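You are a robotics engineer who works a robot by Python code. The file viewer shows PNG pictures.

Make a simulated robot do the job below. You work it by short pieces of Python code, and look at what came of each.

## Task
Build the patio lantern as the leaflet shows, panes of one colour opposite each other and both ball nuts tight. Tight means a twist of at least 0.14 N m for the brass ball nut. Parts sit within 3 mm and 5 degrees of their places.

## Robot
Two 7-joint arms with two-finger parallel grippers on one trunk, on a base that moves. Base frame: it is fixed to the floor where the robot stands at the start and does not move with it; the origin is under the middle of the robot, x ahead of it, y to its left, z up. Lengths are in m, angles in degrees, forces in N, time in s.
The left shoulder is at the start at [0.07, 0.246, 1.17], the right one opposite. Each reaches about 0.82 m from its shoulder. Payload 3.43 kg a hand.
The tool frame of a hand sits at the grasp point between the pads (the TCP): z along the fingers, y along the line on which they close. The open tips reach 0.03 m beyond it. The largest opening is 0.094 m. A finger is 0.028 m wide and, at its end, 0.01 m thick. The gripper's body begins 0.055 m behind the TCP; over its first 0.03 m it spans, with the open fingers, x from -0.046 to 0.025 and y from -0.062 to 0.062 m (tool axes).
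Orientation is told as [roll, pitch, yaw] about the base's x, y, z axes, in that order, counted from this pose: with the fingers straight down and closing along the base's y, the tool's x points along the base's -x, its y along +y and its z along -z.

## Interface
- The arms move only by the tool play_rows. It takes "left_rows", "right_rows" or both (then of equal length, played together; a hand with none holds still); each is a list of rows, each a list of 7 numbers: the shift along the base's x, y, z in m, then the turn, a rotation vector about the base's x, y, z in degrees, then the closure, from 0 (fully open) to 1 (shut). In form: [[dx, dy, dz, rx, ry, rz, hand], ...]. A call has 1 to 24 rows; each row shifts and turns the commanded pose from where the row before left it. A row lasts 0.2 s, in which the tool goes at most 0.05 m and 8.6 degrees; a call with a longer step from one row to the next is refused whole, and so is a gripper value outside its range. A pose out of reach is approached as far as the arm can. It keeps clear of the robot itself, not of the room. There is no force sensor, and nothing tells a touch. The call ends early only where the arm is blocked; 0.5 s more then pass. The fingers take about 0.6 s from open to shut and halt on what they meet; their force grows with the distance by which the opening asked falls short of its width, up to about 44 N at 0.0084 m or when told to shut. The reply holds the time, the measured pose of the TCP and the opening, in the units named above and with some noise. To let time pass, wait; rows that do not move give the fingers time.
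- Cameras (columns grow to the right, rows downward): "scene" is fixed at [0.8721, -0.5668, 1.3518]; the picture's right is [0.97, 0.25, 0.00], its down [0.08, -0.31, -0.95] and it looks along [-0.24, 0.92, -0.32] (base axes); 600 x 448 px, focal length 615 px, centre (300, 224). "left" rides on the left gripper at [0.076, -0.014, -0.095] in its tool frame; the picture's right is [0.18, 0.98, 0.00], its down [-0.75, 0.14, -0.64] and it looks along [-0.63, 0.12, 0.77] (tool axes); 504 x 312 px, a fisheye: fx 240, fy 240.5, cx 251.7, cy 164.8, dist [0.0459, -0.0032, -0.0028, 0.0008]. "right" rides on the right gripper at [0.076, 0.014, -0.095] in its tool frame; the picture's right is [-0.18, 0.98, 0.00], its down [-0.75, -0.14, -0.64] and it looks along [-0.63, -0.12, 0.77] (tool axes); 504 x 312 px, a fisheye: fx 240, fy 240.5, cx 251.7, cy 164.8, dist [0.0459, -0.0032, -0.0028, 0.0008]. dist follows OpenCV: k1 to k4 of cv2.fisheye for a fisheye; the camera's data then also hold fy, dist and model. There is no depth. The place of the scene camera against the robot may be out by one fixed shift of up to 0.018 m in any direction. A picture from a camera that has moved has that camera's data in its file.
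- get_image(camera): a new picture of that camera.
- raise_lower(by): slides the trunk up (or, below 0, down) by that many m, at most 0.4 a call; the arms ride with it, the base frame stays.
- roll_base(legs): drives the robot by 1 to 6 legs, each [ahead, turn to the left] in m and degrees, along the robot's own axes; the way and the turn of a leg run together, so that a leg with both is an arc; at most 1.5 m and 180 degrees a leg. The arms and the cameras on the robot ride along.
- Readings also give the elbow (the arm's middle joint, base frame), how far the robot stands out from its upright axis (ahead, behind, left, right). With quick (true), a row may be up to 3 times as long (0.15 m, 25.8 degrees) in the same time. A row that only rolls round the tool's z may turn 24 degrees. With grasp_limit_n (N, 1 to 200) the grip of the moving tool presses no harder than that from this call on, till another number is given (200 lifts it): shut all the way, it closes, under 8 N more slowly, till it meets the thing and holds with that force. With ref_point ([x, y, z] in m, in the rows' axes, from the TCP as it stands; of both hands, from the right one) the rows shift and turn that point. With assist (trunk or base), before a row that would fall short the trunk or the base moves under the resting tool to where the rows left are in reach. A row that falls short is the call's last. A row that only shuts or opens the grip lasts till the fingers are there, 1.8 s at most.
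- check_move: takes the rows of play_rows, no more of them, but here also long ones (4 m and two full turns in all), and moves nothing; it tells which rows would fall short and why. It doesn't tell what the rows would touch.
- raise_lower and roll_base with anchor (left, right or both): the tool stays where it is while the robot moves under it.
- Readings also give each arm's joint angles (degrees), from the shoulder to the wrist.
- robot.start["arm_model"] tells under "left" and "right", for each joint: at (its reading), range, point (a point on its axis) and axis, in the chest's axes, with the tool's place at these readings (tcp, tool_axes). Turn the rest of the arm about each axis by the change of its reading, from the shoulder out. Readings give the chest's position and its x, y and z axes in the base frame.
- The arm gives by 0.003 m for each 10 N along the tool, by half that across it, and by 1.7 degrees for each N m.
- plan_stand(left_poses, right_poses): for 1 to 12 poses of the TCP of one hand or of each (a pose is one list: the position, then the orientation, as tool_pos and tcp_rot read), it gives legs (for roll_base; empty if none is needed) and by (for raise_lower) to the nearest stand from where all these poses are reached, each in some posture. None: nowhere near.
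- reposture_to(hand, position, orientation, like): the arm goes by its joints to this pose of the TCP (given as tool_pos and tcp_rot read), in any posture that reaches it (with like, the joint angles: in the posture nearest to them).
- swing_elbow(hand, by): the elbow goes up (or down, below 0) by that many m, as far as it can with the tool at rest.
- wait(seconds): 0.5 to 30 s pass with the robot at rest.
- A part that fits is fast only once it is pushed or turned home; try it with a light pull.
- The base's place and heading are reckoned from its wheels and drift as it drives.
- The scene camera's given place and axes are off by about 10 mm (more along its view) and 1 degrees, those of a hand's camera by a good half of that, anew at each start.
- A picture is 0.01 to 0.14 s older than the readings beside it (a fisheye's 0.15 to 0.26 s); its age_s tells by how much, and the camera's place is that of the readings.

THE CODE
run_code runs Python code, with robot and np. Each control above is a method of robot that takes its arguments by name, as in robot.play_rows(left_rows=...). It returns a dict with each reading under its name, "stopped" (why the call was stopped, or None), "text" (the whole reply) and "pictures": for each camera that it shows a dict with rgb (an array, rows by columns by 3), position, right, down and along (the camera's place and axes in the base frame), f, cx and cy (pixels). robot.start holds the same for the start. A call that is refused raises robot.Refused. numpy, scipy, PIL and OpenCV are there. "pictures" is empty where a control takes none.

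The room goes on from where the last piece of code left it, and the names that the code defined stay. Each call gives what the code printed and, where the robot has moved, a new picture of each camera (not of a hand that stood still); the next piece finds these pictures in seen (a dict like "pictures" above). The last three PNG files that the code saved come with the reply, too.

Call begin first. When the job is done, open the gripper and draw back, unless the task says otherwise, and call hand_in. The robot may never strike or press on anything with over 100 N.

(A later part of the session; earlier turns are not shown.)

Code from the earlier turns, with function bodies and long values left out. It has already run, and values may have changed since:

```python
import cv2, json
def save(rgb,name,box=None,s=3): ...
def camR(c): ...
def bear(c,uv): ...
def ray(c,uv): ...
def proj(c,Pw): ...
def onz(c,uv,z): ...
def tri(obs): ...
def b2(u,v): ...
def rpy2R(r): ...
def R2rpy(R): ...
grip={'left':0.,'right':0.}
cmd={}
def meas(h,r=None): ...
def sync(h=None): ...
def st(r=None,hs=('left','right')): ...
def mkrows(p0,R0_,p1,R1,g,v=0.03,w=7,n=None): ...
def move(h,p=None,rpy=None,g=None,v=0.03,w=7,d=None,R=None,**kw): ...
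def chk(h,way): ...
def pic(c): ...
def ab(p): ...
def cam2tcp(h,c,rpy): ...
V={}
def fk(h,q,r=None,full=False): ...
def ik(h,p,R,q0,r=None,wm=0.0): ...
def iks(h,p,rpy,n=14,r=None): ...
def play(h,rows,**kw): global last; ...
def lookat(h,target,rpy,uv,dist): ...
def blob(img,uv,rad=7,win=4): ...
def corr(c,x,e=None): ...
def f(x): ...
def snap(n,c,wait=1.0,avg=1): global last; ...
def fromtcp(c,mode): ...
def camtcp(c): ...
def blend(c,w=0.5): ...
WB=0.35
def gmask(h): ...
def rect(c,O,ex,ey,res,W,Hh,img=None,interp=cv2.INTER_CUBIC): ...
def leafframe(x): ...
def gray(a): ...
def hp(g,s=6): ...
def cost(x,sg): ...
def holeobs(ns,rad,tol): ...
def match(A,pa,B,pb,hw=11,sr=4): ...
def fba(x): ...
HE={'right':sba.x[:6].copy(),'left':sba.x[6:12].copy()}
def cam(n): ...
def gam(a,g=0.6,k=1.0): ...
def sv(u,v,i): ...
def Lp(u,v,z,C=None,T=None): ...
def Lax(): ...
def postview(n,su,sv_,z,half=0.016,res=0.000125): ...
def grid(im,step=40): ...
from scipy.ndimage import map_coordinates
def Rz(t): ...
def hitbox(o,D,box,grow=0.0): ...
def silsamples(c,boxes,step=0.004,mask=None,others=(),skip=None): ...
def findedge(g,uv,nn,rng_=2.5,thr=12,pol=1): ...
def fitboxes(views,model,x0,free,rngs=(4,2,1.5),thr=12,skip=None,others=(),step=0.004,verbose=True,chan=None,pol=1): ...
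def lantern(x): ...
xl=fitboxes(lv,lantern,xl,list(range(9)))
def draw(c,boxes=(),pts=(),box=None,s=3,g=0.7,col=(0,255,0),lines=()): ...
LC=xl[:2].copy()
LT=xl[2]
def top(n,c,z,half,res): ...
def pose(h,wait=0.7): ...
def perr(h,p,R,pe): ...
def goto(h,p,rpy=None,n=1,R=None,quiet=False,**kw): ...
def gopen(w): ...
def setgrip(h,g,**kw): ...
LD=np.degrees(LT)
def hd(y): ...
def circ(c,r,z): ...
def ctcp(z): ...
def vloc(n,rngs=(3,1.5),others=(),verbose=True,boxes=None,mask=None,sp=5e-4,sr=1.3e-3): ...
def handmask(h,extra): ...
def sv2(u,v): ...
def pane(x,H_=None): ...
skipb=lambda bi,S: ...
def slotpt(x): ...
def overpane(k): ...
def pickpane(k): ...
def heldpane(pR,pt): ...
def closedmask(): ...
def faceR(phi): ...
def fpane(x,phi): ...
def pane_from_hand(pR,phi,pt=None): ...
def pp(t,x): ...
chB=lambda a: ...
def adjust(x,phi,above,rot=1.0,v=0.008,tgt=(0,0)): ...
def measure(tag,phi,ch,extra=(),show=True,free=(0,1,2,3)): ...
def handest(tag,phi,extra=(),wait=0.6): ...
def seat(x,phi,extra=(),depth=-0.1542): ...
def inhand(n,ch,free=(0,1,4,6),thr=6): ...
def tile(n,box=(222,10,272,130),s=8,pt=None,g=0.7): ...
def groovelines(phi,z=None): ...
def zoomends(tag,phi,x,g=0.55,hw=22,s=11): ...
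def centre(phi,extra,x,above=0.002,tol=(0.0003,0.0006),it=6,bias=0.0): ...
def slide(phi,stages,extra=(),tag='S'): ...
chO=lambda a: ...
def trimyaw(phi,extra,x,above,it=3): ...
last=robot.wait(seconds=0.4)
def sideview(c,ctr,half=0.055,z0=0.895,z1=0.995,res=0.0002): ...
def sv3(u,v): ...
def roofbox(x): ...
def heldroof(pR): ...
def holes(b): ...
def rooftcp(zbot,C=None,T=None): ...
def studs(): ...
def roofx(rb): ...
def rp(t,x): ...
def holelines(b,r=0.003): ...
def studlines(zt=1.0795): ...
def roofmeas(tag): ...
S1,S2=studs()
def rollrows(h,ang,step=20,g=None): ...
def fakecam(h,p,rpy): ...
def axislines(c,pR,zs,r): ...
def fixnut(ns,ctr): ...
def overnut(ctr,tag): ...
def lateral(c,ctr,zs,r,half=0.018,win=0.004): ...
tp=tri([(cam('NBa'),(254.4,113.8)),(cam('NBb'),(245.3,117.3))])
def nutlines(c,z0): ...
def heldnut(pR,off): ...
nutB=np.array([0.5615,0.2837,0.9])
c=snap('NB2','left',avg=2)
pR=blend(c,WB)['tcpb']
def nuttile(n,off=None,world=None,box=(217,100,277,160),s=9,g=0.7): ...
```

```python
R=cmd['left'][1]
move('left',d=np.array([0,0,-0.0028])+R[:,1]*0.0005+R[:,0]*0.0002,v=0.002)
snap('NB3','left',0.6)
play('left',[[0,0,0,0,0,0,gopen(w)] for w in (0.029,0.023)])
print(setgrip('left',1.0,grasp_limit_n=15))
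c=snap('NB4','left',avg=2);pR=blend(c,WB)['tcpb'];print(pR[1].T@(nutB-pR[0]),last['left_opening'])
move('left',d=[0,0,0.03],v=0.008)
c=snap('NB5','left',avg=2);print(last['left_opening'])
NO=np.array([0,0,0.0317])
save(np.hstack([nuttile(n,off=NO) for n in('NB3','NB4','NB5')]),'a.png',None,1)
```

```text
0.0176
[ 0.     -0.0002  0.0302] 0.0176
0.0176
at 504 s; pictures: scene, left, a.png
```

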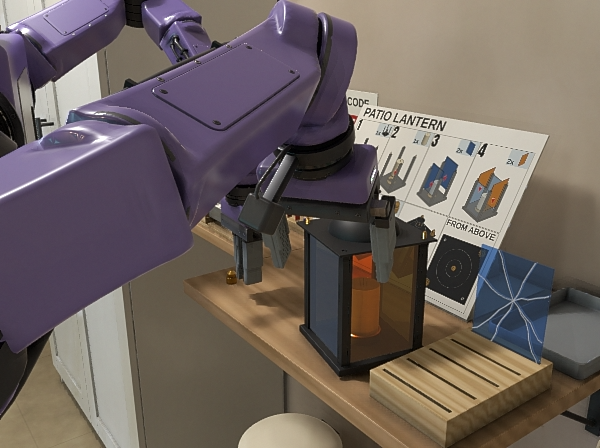

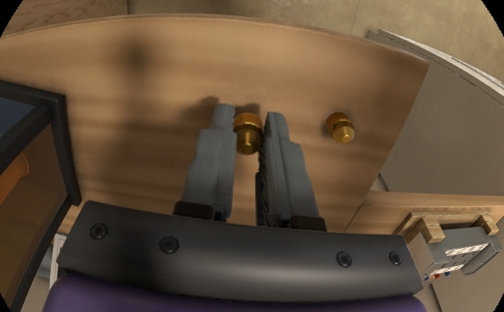

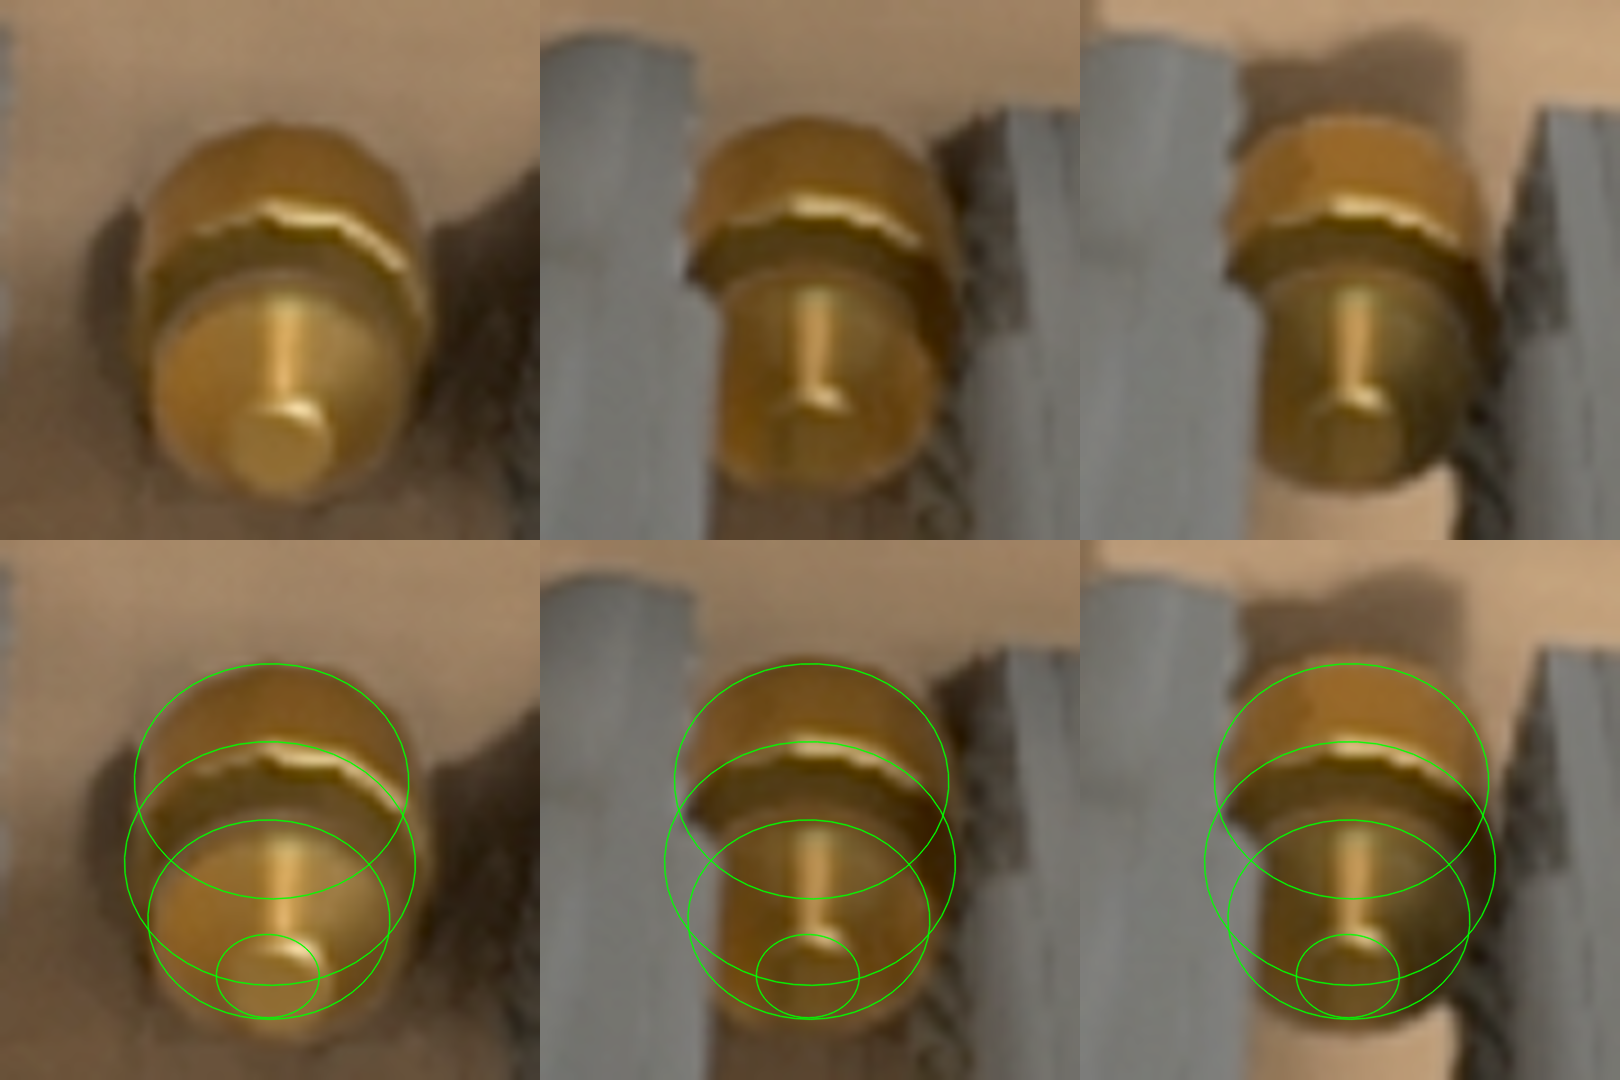

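```python
NO=np.array([0,0.0003,0.0312]);ZS=1.0785;ZR=1.0697
def studlat(c,ctr,zs=np.arange(1.071,1.076,0.001)):
    d=np.array([ctr[0],ctr[1],0])-c['position'];d[2]=0;d/=np.linalg.norm(d);ex=np.array([d[1],-d[0],0])
    ts=np.arange(-0.007,0.007,0.00005);a=c['rgb'].astype(float);g=(a[...,0]-a[...,2])/(a[...,0]+a[...,2]+30)
    pr=np.mean([map_coordinates(g,proj(c,np.array([ctr[0],ctr[1],z])+ts[:,None]*ex)[:,::-1].T,order=3) for z in zs],0)
    w=np.clip((pr-np.percentile(pr,10))/(pr.max()-np.percentile(pr,10)),0.3,0.6)-0.3
    return ex,(w*ts).sum()/w.sum()
def studview(tag,S):
    c=snap(tag,'left',0.8,avg=2);pR=blend(c,WB)['tcpb'];cc=corr(blend(c,WB),HE['left'])
    nb=pR[0]+pR[1]@NO;ex,l=studlat(cc,nb)
    print(tag,'nut bottom',nb,'gap %.1f'%((nb[2]-ZS)*1e3),'stud is %.2f mm toward'%(l*1e3),ex[:2],'model',np.round((S-nb)[:2]*1e3,2),R2rpy(pR[1]))
    im=np.vstack([draw(cc,box=(227,90,267,130),s=11),draw(cc,lines=[circ(nb,0.0015,ZS),circ(nb,0.0025,ZR)],box=(227,90,267,130),s=11)])
    return nb,ex,l,im
move('left',d=[0,0,0.19],v=0.03)
move('left',[S1[0],S1[1],1.16],[0,0,20])
goto('left',[S1[0],S1[1],ZS+0.0312+0.018],[0,0,20],v=0.01)
a=studview('U0',S1)
play('left',rollrows('left',90))
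b=studview('U1',S1);st(hs=['left'])
Sm=np.linalg.solve(np.array([a[1][:2],b[1][:2]]),np.array([a[0]@a[1]+a[2],b[0]@b[1]+b[2]]));print('stud',Sm,S1)
snap('U1r','right',0,avg=2)
save(np.hstack([a[3],b[3]]),'a.png',None,1)
save(draw(cam('U1r'),lines=heldnut(blend(V['U1'],WB)['tcpb'],NO)+studlines(ZS),box=(310,160,380,230),s=12),'b.png',None,1)
```

```text
err [ 1.65  0.37 -1.75] [-0.36 -0.05  0.24]
U0 nut bottom [0.6831 0.1848 1.0966] gap 18.1 stud is -0.14 mm toward [ 0.4934 -0.8698] model [-0.48  0.31] [ 0.1992 -0.003  19.7588]
U1 nut bottom [0.6823 0.1841 1.0967] gap 18.2 stud is 1.25 mm toward [0.8735 0.4868] model [0.31 1.  ] [ -0.0154  -0.0432 109.6838]
left [0.6826, 0.1841, 1.1291] [0.0, 0.0, 109.7] open 0.0176 J [145.0, -4.8, 42.1, 91.7, -3.0, -70.9, 144.5] elb [0.3847, 0.2562, 1.461]
t 513.9 stopped None base [0.2952, -0.0549, 34.9] chest [0.2934, -0.0572, 1.2375]
stud [0.6833 0.185 ] [0.6826 0.1851 1.0795]
at 514 s; pictures: scene, left, a.png, b.png
```

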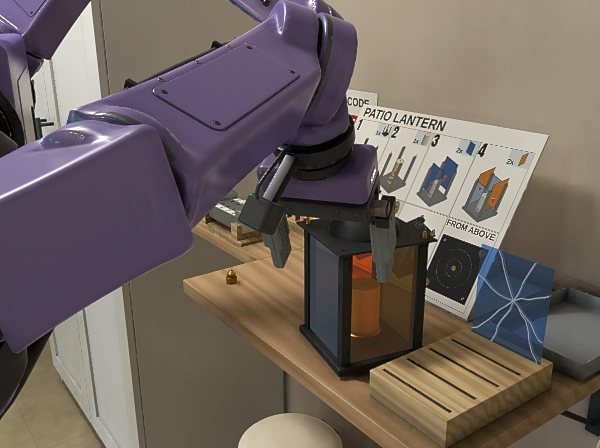

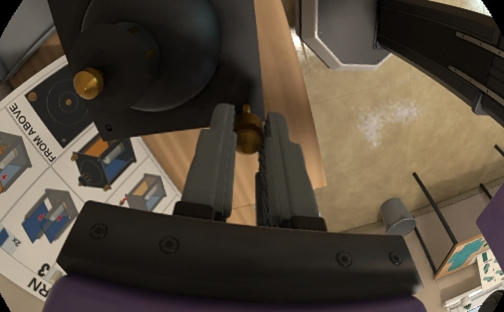

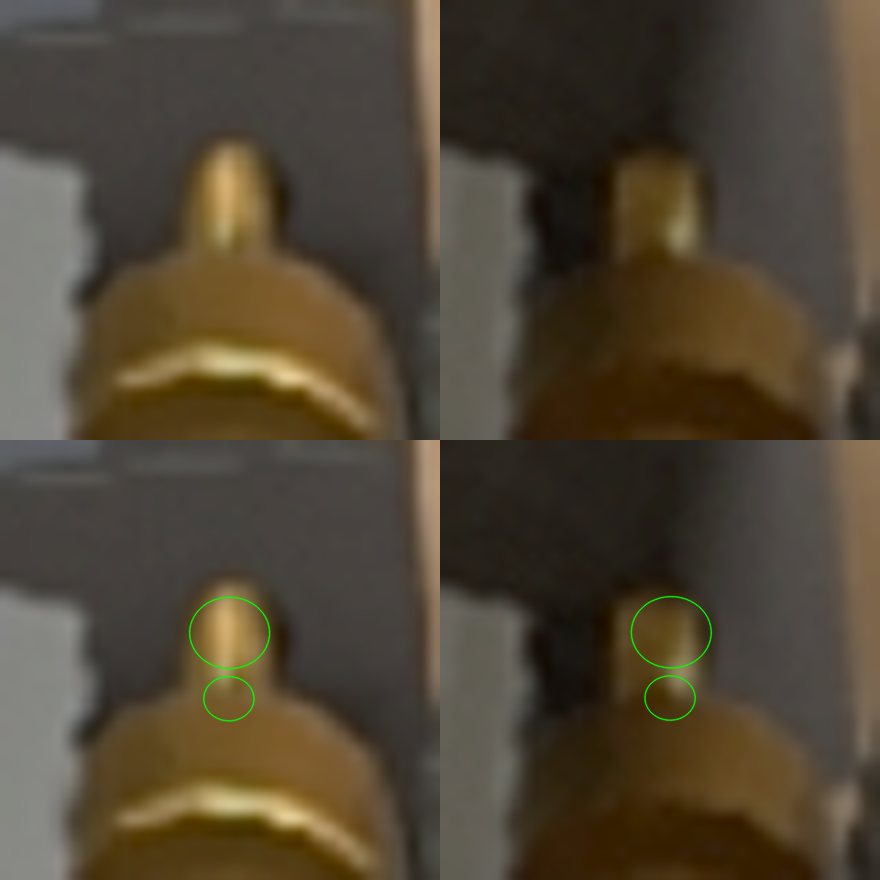

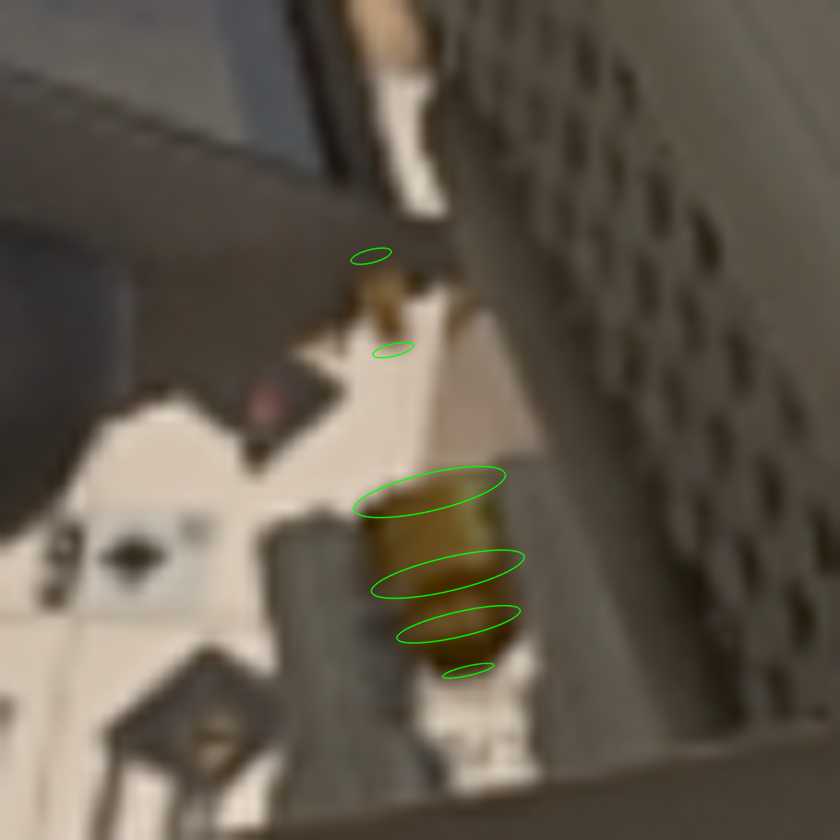

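```python
rpR=[0,-25,LD+58]
move('right',Lp(-0.145,-0.13,1.115),rpR)
move('left',d=np.r_[(Sm-b[0][:2])*0.9,-0.008],v=0.004)
b=studview('U2',np.r_[Sm,ZS]);snap('U2r','right',0,avg=2)
def sidetile(n,nl,off=None,S=None,s=12,hw=30,lines=True):
    c=cam(n);pR=blend(V[nl],WB)['tcpb'];m=proj(c,pR[0]+pR[1]@NO);x_,y_=int(m[0]-hw),int(m[1]-hw)
    return draw(c,lines=(heldnut(pR,NO if off is None else off)+studlines(ZS)) if lines else (),box=(x_,y_,x_+2*hw,y_+2*hw),s=s)
save(b[3],'a.png',None,1);save(np.hstack([sidetile('U2r','U2',lines=False),sidetile('U2r','U2')]),'b.png',None,1);st()
```

```text
U2 nut bottom [0.6828 0.1851 1.0879] gap 9.4 stud is -1.41 mm toward [0.8732 0.4874] model [ 0.47 -0.15] [  0.0157  -0.1167 109.6902]
left [0.6822, 0.1855, 1.12] [0.0, 0.0, 109.7] open 0.0176 J [144.3, -5.2, 41.6, 91.9, -3.6, -69.5, 144.0] elb [0.3881, 0.2546, 1.4597]
right [0.7213, -0.018, 1.1155] [0.2, -25.2, 94.5] open 0.0937 J [131.6, 86.5, 58.9, 140.5, -53.8, -82.8, 17.4] elb [0.6927, -0.4332, 1.2556]
t 516.7 stopped None base [0.2952, -0.0549, 34.9] chest [0.2935, -0.0572, 1.2375]
at 517 s; pictures: scene, right, left, a.png, b.png
```

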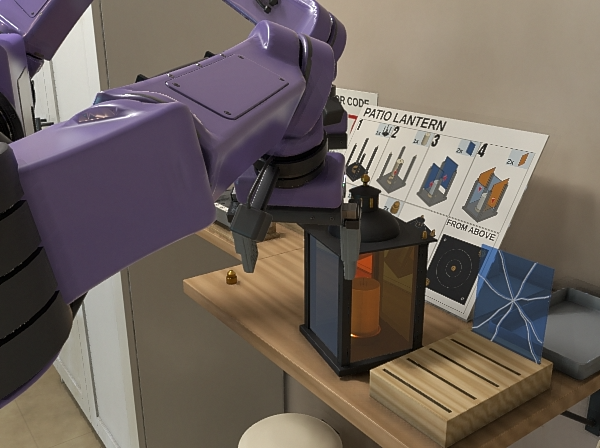

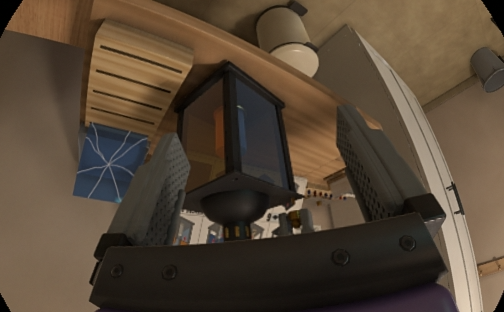

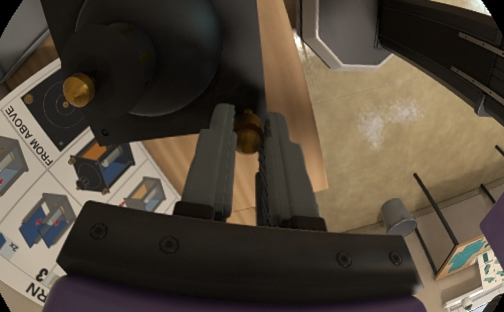

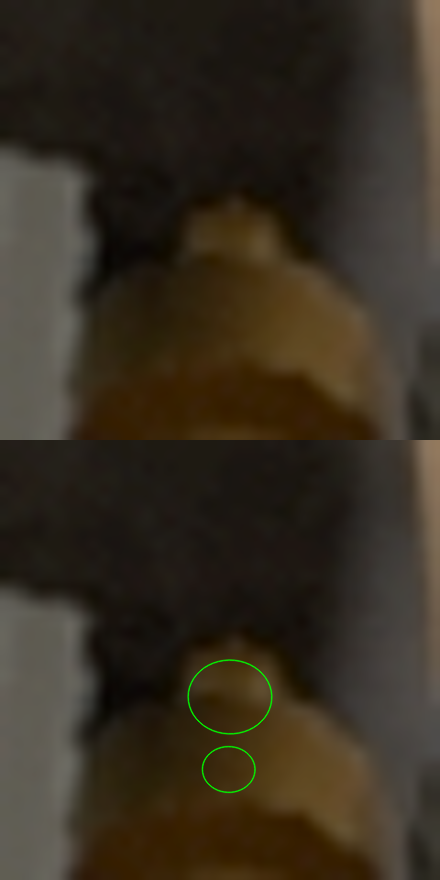

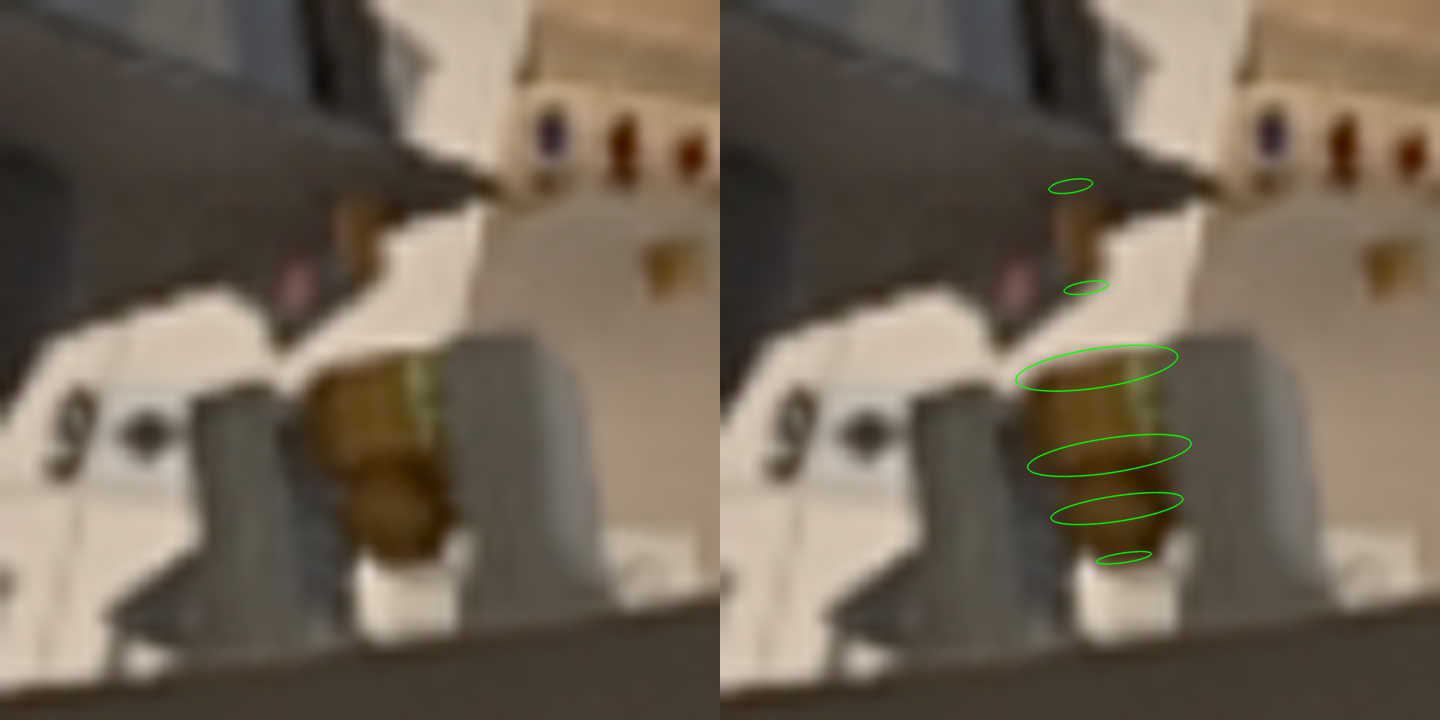

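```python
R=cmd['left'][1]
move('left',d=R[:,0]*0.0003+np.array([0,0,-0.008]),v=0.003)
def nstate(tag,wait=0.7,right=True):
    c=snap(tag,'left',wait);pR=blend(c,WB)['tcpb'];nb=pR[0]+pR[1]@NO;cb=cmd['left'][0]+cmd['left'][1]@NO
    if right: snap(tag+'r','right',0,avg=2)
    print(tag,'bottom above roof %.2f (cmd %.2f)'%((nb[2]-ZR)*1e3,(cb[2]-ZR)*1e3),'xy',np.round((nb[:2]-Sm)*1e3,2),'rpy',np.round(R2rpy(pR[1]),2),'cmd yaw %.2f'%R2rpy(cmd['left'][1])[2],'open',last['left_opening'])
    return nb
nstate('W0')
for i in(1,2,3):
    move('left',d=[0,0,-0.0017],v=0.001);nstate('W%d'%i)
save(np.hstack([sidetile('W%dr'%i,'U2',s=7,lines=False) for i in range(4)]),'b.png',None,1)
save(np.hstack([nuttile('W%d'%i,off=NO,s=6) for i in range(4)]),'a.png',None,1)
```

```text
W0 bottom above roof 10.79 (cmd 10.80) xy [1.1  0.04] rpy [  0.03  -0.05 109.76] cmd yaw 110.00 open 0.0176
W1 bottom above roof 8.67 (cmd 9.10) xy [-0.25  1.12] rpy [  0.03  -0.05 109.71] cmd yaw 110.00 open 0.0176
W2 bottom above roof 7.10 (cmd 7.40) xy [0.14 1.24] rpy [ -0.02  -0.07 109.73] cmd yaw 110.00 open 0.0176
W3 bottom above roof 4.63 (cmd 5.70) xy [-0.56  0.07] rpy [  0.07  -0.03 109.72] cmd yaw 110.00 open 0.0176
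at 523 s; pictures: scene, left, b.png, a.png
```

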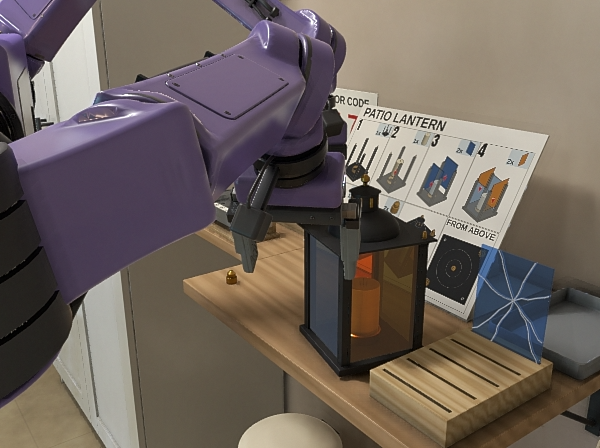

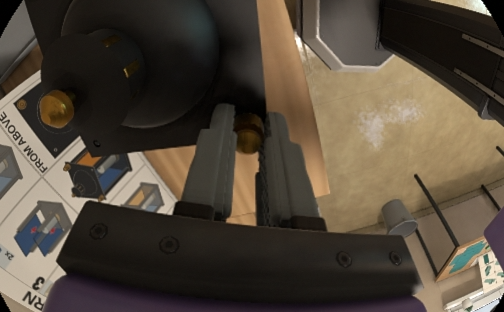

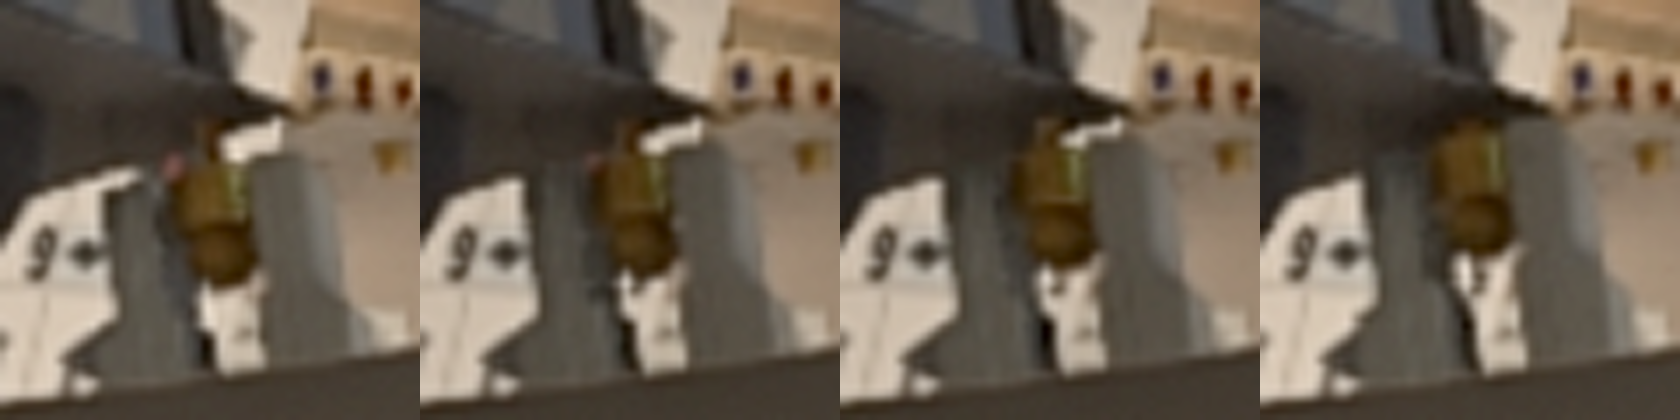

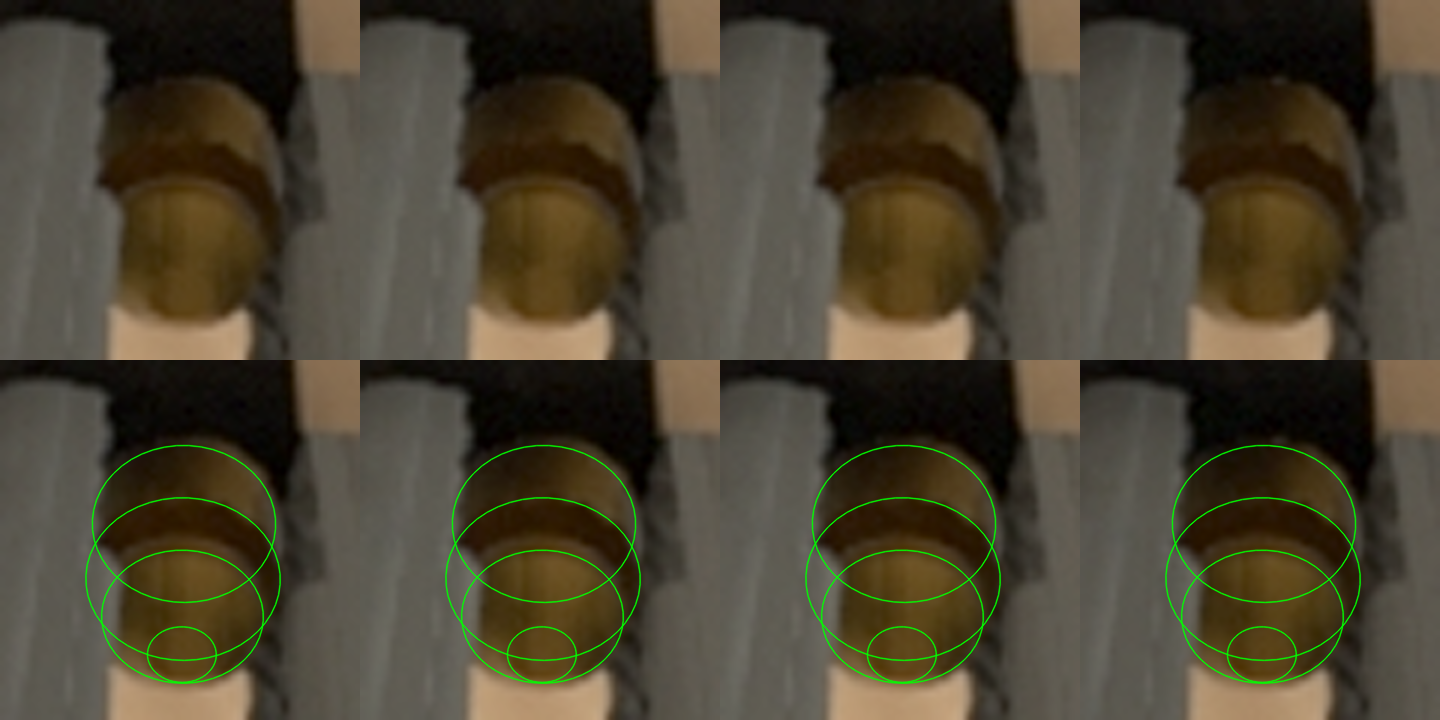

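```python
MN=np.full((312,504),255,np.uint8)
cv2.fillPoly(MN,[np.array([(40,312),(42,200),(165,195),(190,125),(200,98),(295,106),(312,145),(340,215),(425,222),(432,312)])],0)
yy,xx=np.mgrid[:312,:504];MN[np.hypot(xx-251.7,yy-164.8)>258]=0
xs=np.r_[LC,ZR-0.00125,LT,0,0,0.0678,0.00125]
def rel(tag):
    """roof pose as seen from the left hand -> hand pose against the roof"""
    p,R=vloc(tag,boxes=roofbox(xs),mask=MN,verbose=False,sp=1.5e-3,sr=1.3e-3)
    nb=p+R@NO;print('   seen: bottom above roof %.2f'%((nb[2]-ZR)*1e3),'xy',np.round((nb-S1)[:2]*1e3,2),'yaw %.2f'%R2rpy(R)[2]);return nb
for i in range(4): rel('W%d'%i)
for i in(4,5):
    move('left',d=[0,0,-0.0013],v=0.001);nstate('W%d'%i);rel('W%d'%i)
save(np.hstack([sidetile('W%dr'%i,'U2',s=7,lines=False) for i in range(2,6)]),'b.png',None,1)
save(np.hstack([nuttile('W%d'%i,off=NO,s=6) for i in range(2,6)]),'a.png',None,1)
```

```text
seen: bottom above roof 11.05 xy [0.95 0.  ] yaw 109.78
   seen: bottom above roof 8.84 xy [0.37 0.63] yaw 109.74
   seen: bottom above roof 7.50 xy [0.5  0.52] yaw 109.75
   seen: bottom above roof 5.39 xy [ 0.36 -0.01] yaw 109.75
W4 bottom above roof 3.09 (cmd 4.40) xy [-0.06 -0.63] rpy [  0.04  -0.11 109.7 ] cmd yaw 110.00 open 0.017
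   seen: bottom above roof 4.10 xy [ 0.32 -0.08] yaw 109.75
W5 bottom above roof 2.55 (cmd 3.10) xy [-0.18 -0.18] rpy [  0.07  -0.15 109.73] cmd yaw 110.00 open 0.017
   seen: bottom above roof 3.23 xy [ 0.04 -0.03] yaw 109.77
at 526 s; pictures: scene, b.png, a.png
```

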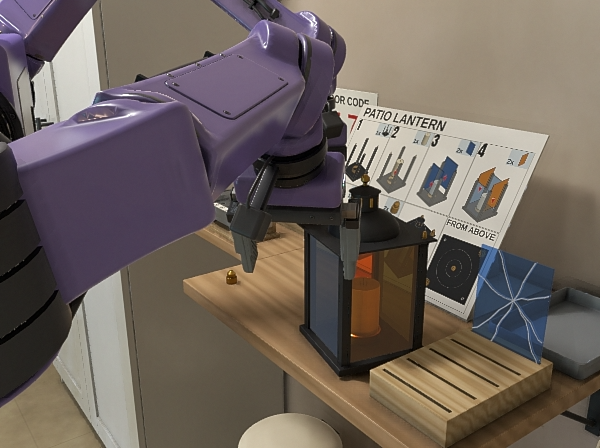

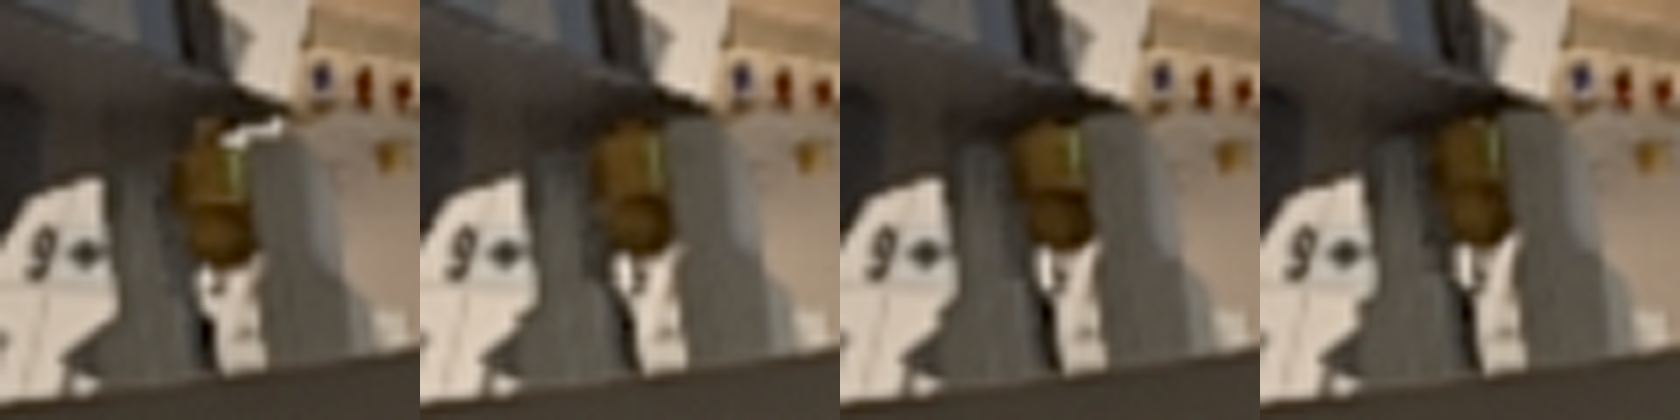

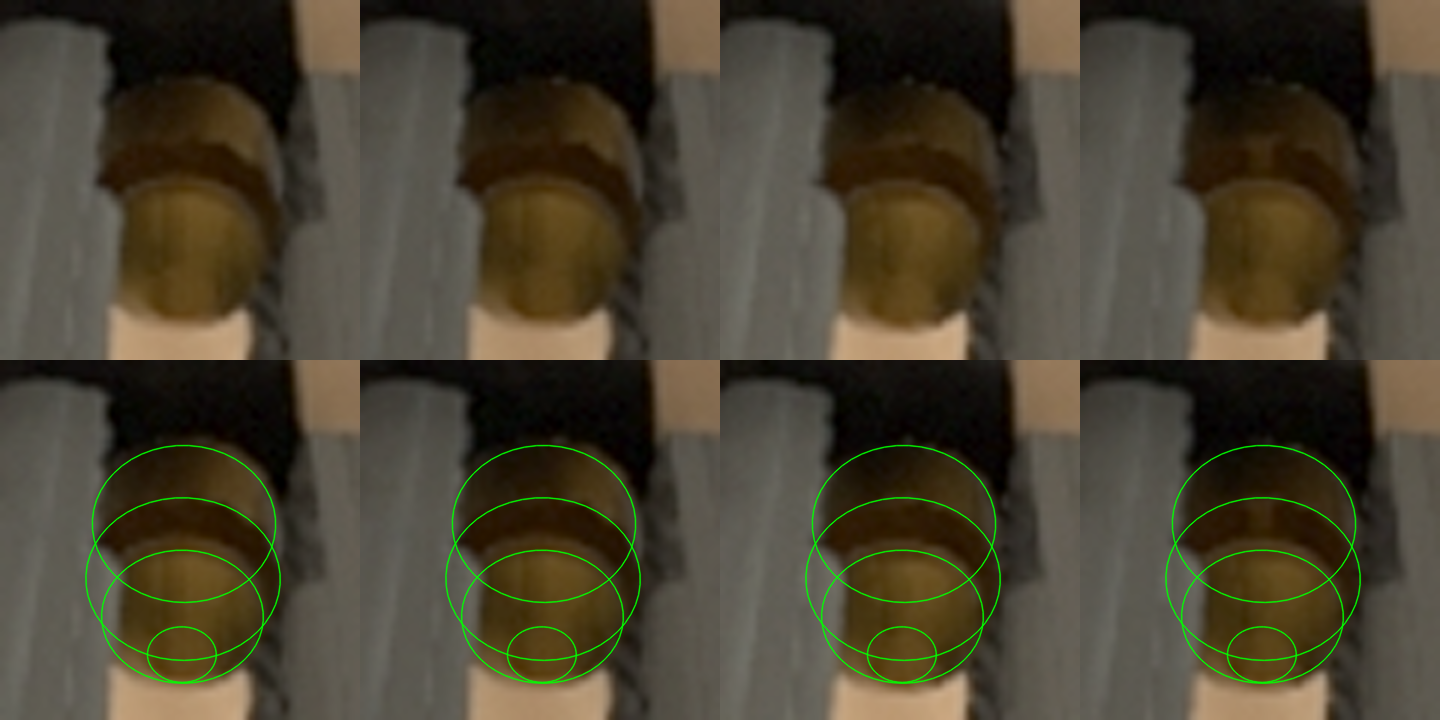

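```python
def turn(ang,dz,step=8.0):
    n=int(np.ceil(abs(ang)/step-1e-9))
    play('left',[[0,0,dz/n,0,0,ang/n,grip['left']] for i in range(n)])
move('left',d=[0,0,-0.0005])
for i in range(3):
    turn(-100,-0.00025);nstate('X%d'%i);rel('X%d'%i)
st(hs=['left'])
save(np.hstack([sidetile(n+'r','U2',s=7,lines=False) for n in('W5','X0','X1','X2')]),'b.png',None,1)
save(np.hstack([nuttile(n,off=NO,s=6) for n in('W5','X0','X1','X2')]),'a.png',None,1)
```

```text
X0 bottom above roof 2.31 (cmd 2.35) xy [-0.49 -0.14] rpy [ 0.26 -0.08 10.15] cmd yaw 10.00 open 0.017
   seen: bottom above roof 3.06 xy [ 0.99 -0.11] yaw 10.16
X1 bottom above roof 1.77 (cmd 2.10) xy [-0.58 -0.12] rpy [ -0.12  -0.15 -90.05] cmd yaw -90.00 open 0.017
   seen: bottom above roof 2.91 xy [ 0.79 -0.96] yaw -89.89
X2 bottom above roof 2.14 (cmd 1.85) xy [-0.75 -1.04] rpy [ -0.08  -0.05 169.92] cmd yaw 170.00 open 0.017
   seen: bottom above roof 2.52 xy [ 0.1  -0.73] yaw 170.01
left [0.6823, 0.1847, 1.1028] [0.0, 0.0, 169.9] open 0.017 J [90.3, 15.0, 98.7, 92.6, -47.0, -122.5, -104.9] elb [0.4196, 0.3883, 1.2412]
t 537.1 stopped None base [0.2952, -0.0549, 34.9] chest [0.2945, -0.0573, 1.2361]
at 537 s; pictures: scene, left, b.png, a.png
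```

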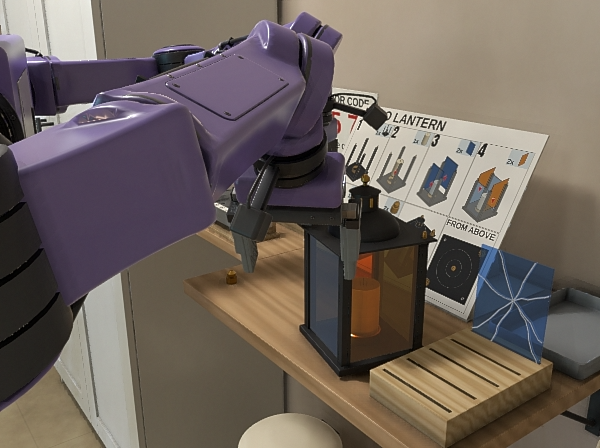

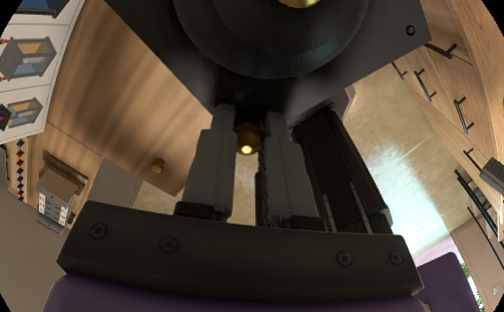

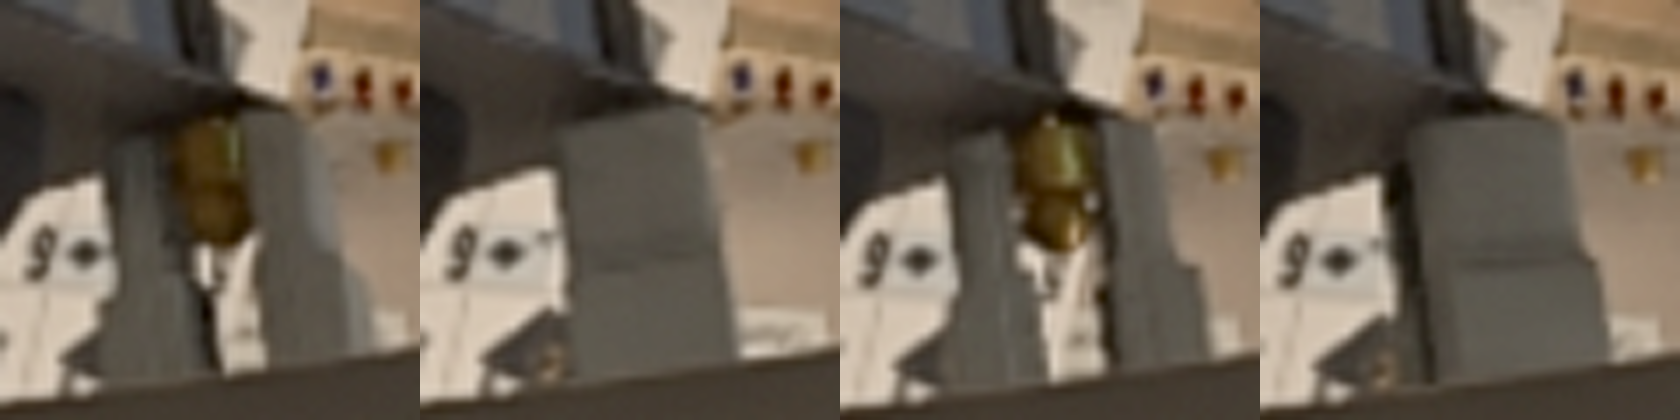

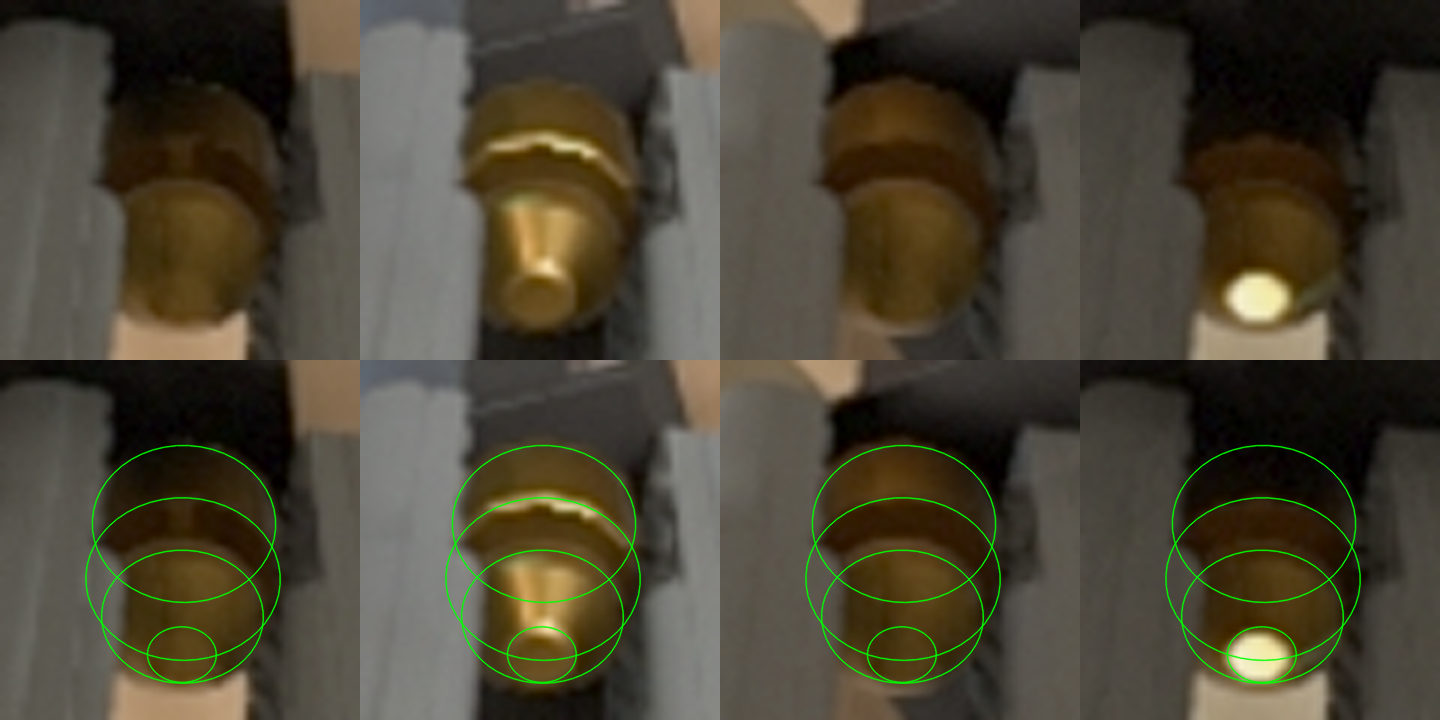

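```python
GO=gopen(0.027)
def release(): play('left',[[0,0,0,0,0,0,GO]])
release();nstate('X3');rel('X3')
move('left',d=[0,0,0.0015])
play('left',rollrows('left',300))
nstate('Y0');nb=rel('Y0');st(hs=['left'])
save(np.hstack([sidetile(n+'r','U2',s=9,lines=False) for n in('W5','Y0')]),'b.png',None,1)
save(np.hstack([nuttile(n,off=NO,s=6) for n in('X2','X3','Y0')]),'a.png',None,1)
```

```text
X3 bottom above roof 1.92 (cmd 1.85) xy [-0.28 -1.09] rpy [ -0.08  -0.09 169.92] cmd yaw 170.00 open 0.0272
   seen: bottom above roof 2.31 xy [ 0.67 -0.7 ] yaw 169.98
Y0 bottom above roof 3.49 (cmd 3.35) xy [-0.32 -0.27] rpy [  0.04  -0.13 110.01] cmd yaw 110.00 open 0.0272
   seen: bottom above roof 4.09 xy [0.54 0.06] yaw 110.06
left [0.683, 0.1856, 1.1048] [0.0, 0.0, 109.8] open 0.0272 J [143.1, -5.9, 41.0, 92.5, -5.0, -67.2, 143.9] elb [0.3935, 0.2521, 1.4522]
t 543.0 stopped None base [0.2952, -0.0549, 34.9] chest [0.294, -0.0571, 1.2374]
at 543 s; pictures: scene, left, b.png, a.png
```

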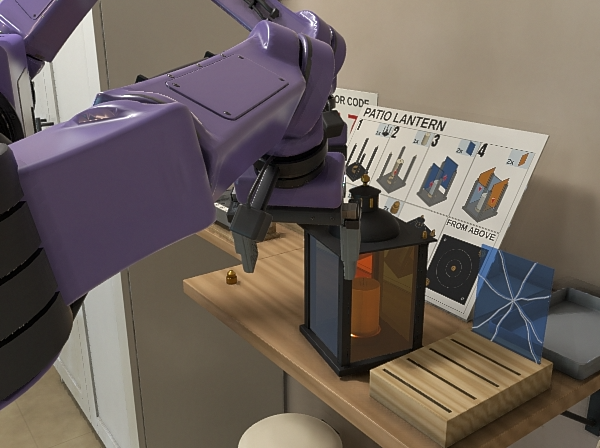

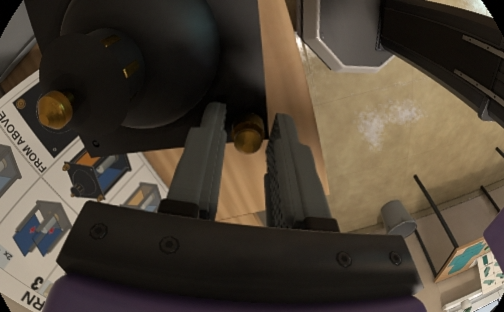

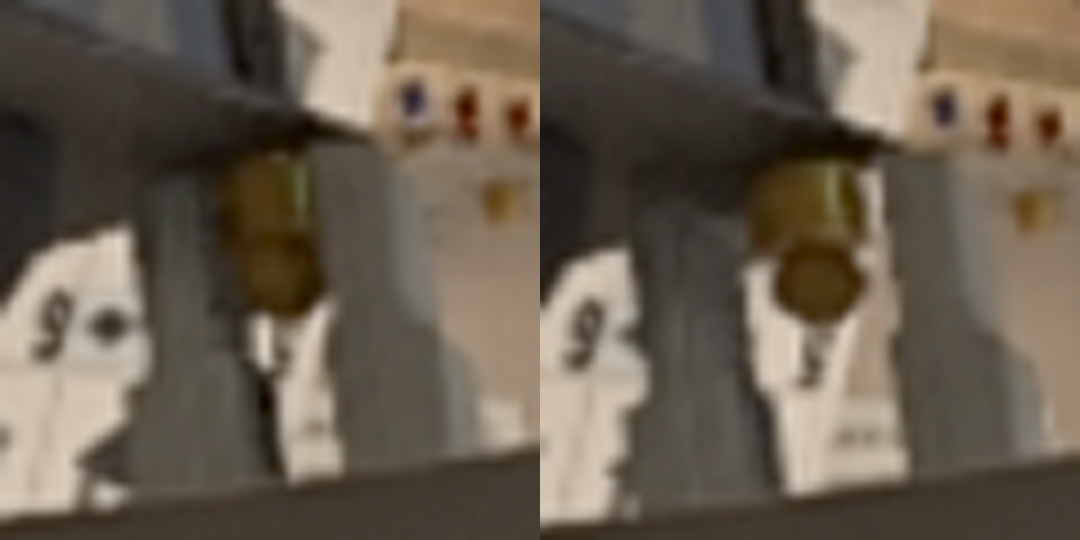

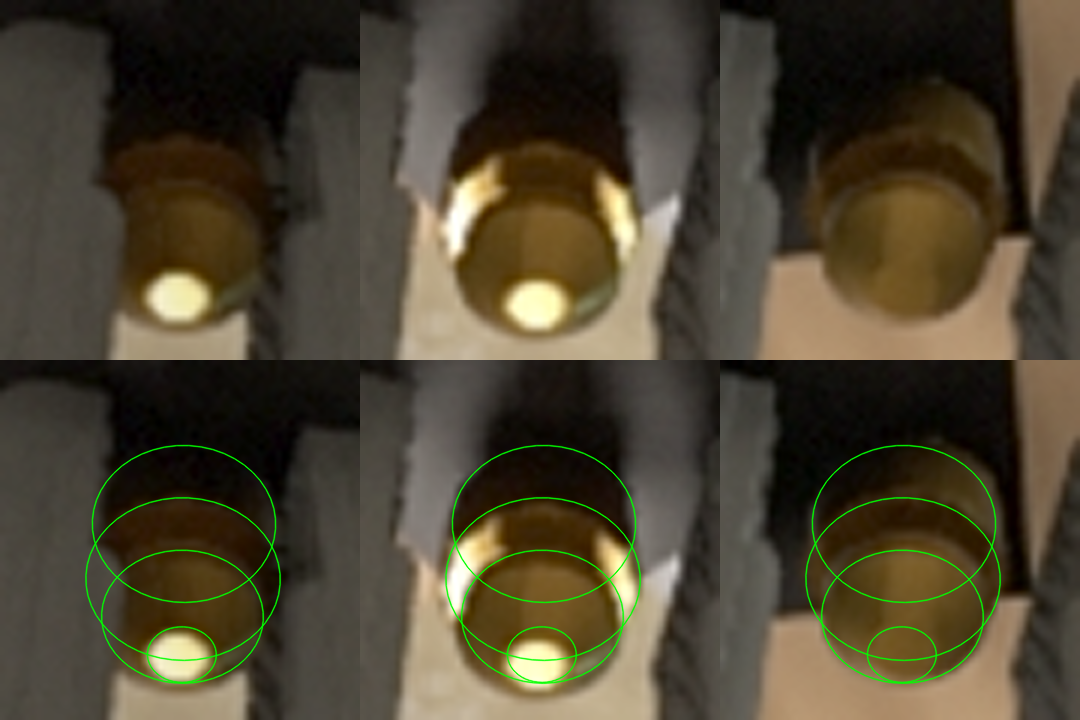

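```python
def track(A,B,c,hw,sr=5,up=8):
    f=lambda I,h:cv2.resize(cv2.getRectSubPix(gray(I),(2*h[0]+1,2*h[1]+1),(float(c[0]),float(c[1]))),None,fx=up,fy=up,interpolation=cv2.INTER_CUBIC)
    r=cv2.matchTemplate(f(B,(hw[0]+sr,hw[1]+sr)),f(A,hw),cv2.TM_CCOEFF_NORMED);j,i=np.unravel_index(r.argmax(),r.shape)
    return np.array([i,j])/up-sr,r.max()
def nuttop(n,S):
    """height of the nut's top above the roof, from right view n"""
    vloc(n,boxes=lantern(xl)[:1]+lantern(xl)[1:]+roofbox(xs),verbose=False,sp=1e-3)
    c=cam(n);zs=np.arange(ZR+0.015,ZR+0.032,0.00005);d=np.r_[S[:2],0]-c['position'];d[2]=0;d/=np.linalg.norm(d);ex=np.array([d[1],-d[0],0])
    g=c['rgb'][...,2].astype(float)
    pr=np.mean([map_coordinates(g,proj(c,np.c_[np.tile(S[:2]+k*ex[:2],(len(zs),1)),zs])[:,::-1].T,order=3) for k in(-0.0015,0,0.0015)],0)
    dd=pr[24:]-pr[:-24];return (zs[dd.argmax()+12]-ZR)*1e3
def framepose(n):
    c=corr(blend(V[n],WB),HE[V[n]['h']]);y=fitboxes([c],lambda x:lantern(x)+roofbox(np.r_[x[:2],xs[2],x[2],xs[4:]]),xl,[0,1,2],rngs=(4,2,1.5),verbose=False)
    return np.round((y-xl)[:2]*1e3,2),round(np.degrees(y[2]-xl[2]),2)
for n in('W5r','Y0r'): print(n,nuttop(n,S1),framepose(n))
def grab(F):
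    play('left',[[0,0,0,0,0,0,gopen(0.022)]]);o=setgrip('left',1.0,grasp_limit_n=F);print('grip',F,'opening',o)
def stroke(tag,S,F=6,parts=(-100,-100,-100),pitch=0.00085):
    grab(F);tot=0
    for i,a in enumerate(parts):
        turn(a,pitch*a/360);tot+=a;nstate('%s%d'%(tag,i),0.5);fp=framepose('%s%dr'%(tag,i));print('   frame',fp)
        if abs(fp[1])>1.0: print('FRAME TURNED');return
    release();move('left',d=[0,0,-pitch*tot/360]);play('left',rollrows('left',-tot))
    nstate(tag+'e');print('nut top above roof %.2f'%nuttop(tag+'er',S),framepose(tag+'er'))
stroke('Z1',S1)
save(np.hstack([sidetile(n+'r','U2',s=9,lines=False) for n in('W5','Y0','Z1e')]),'b.png',None,1)
```

```text
W5r 25.550000000022166 (array([-0.74, -1.25]), np.float64(-0.2))
Y0r 24.750000000020478 (array([-0.17, -0.42]), np.float64(-0.25))
grip 6 opening 0.0181
Z10 bottom above roof 2.58 (cmd 3.11) xy [-0.23 -0.91] rpy [ 0.21 -0.2  10.29] cmd yaw 10.00 open 0.0181
   frame (array([-0.3 , -0.34]), np.float64(-0.25))
Z11 bottom above roof 2.75 (cmd 2.88) xy [ 0.14 -0.86] rpy [ -0.09  -0.31 -90.07] cmd yaw -90.00 open 0.0181
   frame (array([-0.22, -0.57]), np.float64(-0.19))
Z12 bottom above roof 2.78 (cmd 2.64) xy [-1.1  -1.02] rpy [ -0.05  -0.35 170.02] cmd yaw 170.00 open 0.0181
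   frame (array([-0.19, -0.41]), np.float64(-0.25))
Z1e bottom above roof 4.48 (cmd 3.35) xy [-0.86  0.05] rpy [  0.14  -0.07 110.09] cmd yaw 110.00 open 0.0272
nut top above roof 23.60 (array([-0.23, -0.29]), np.float64(-0.26))
at 562 s; pictures: scene, b.png
```

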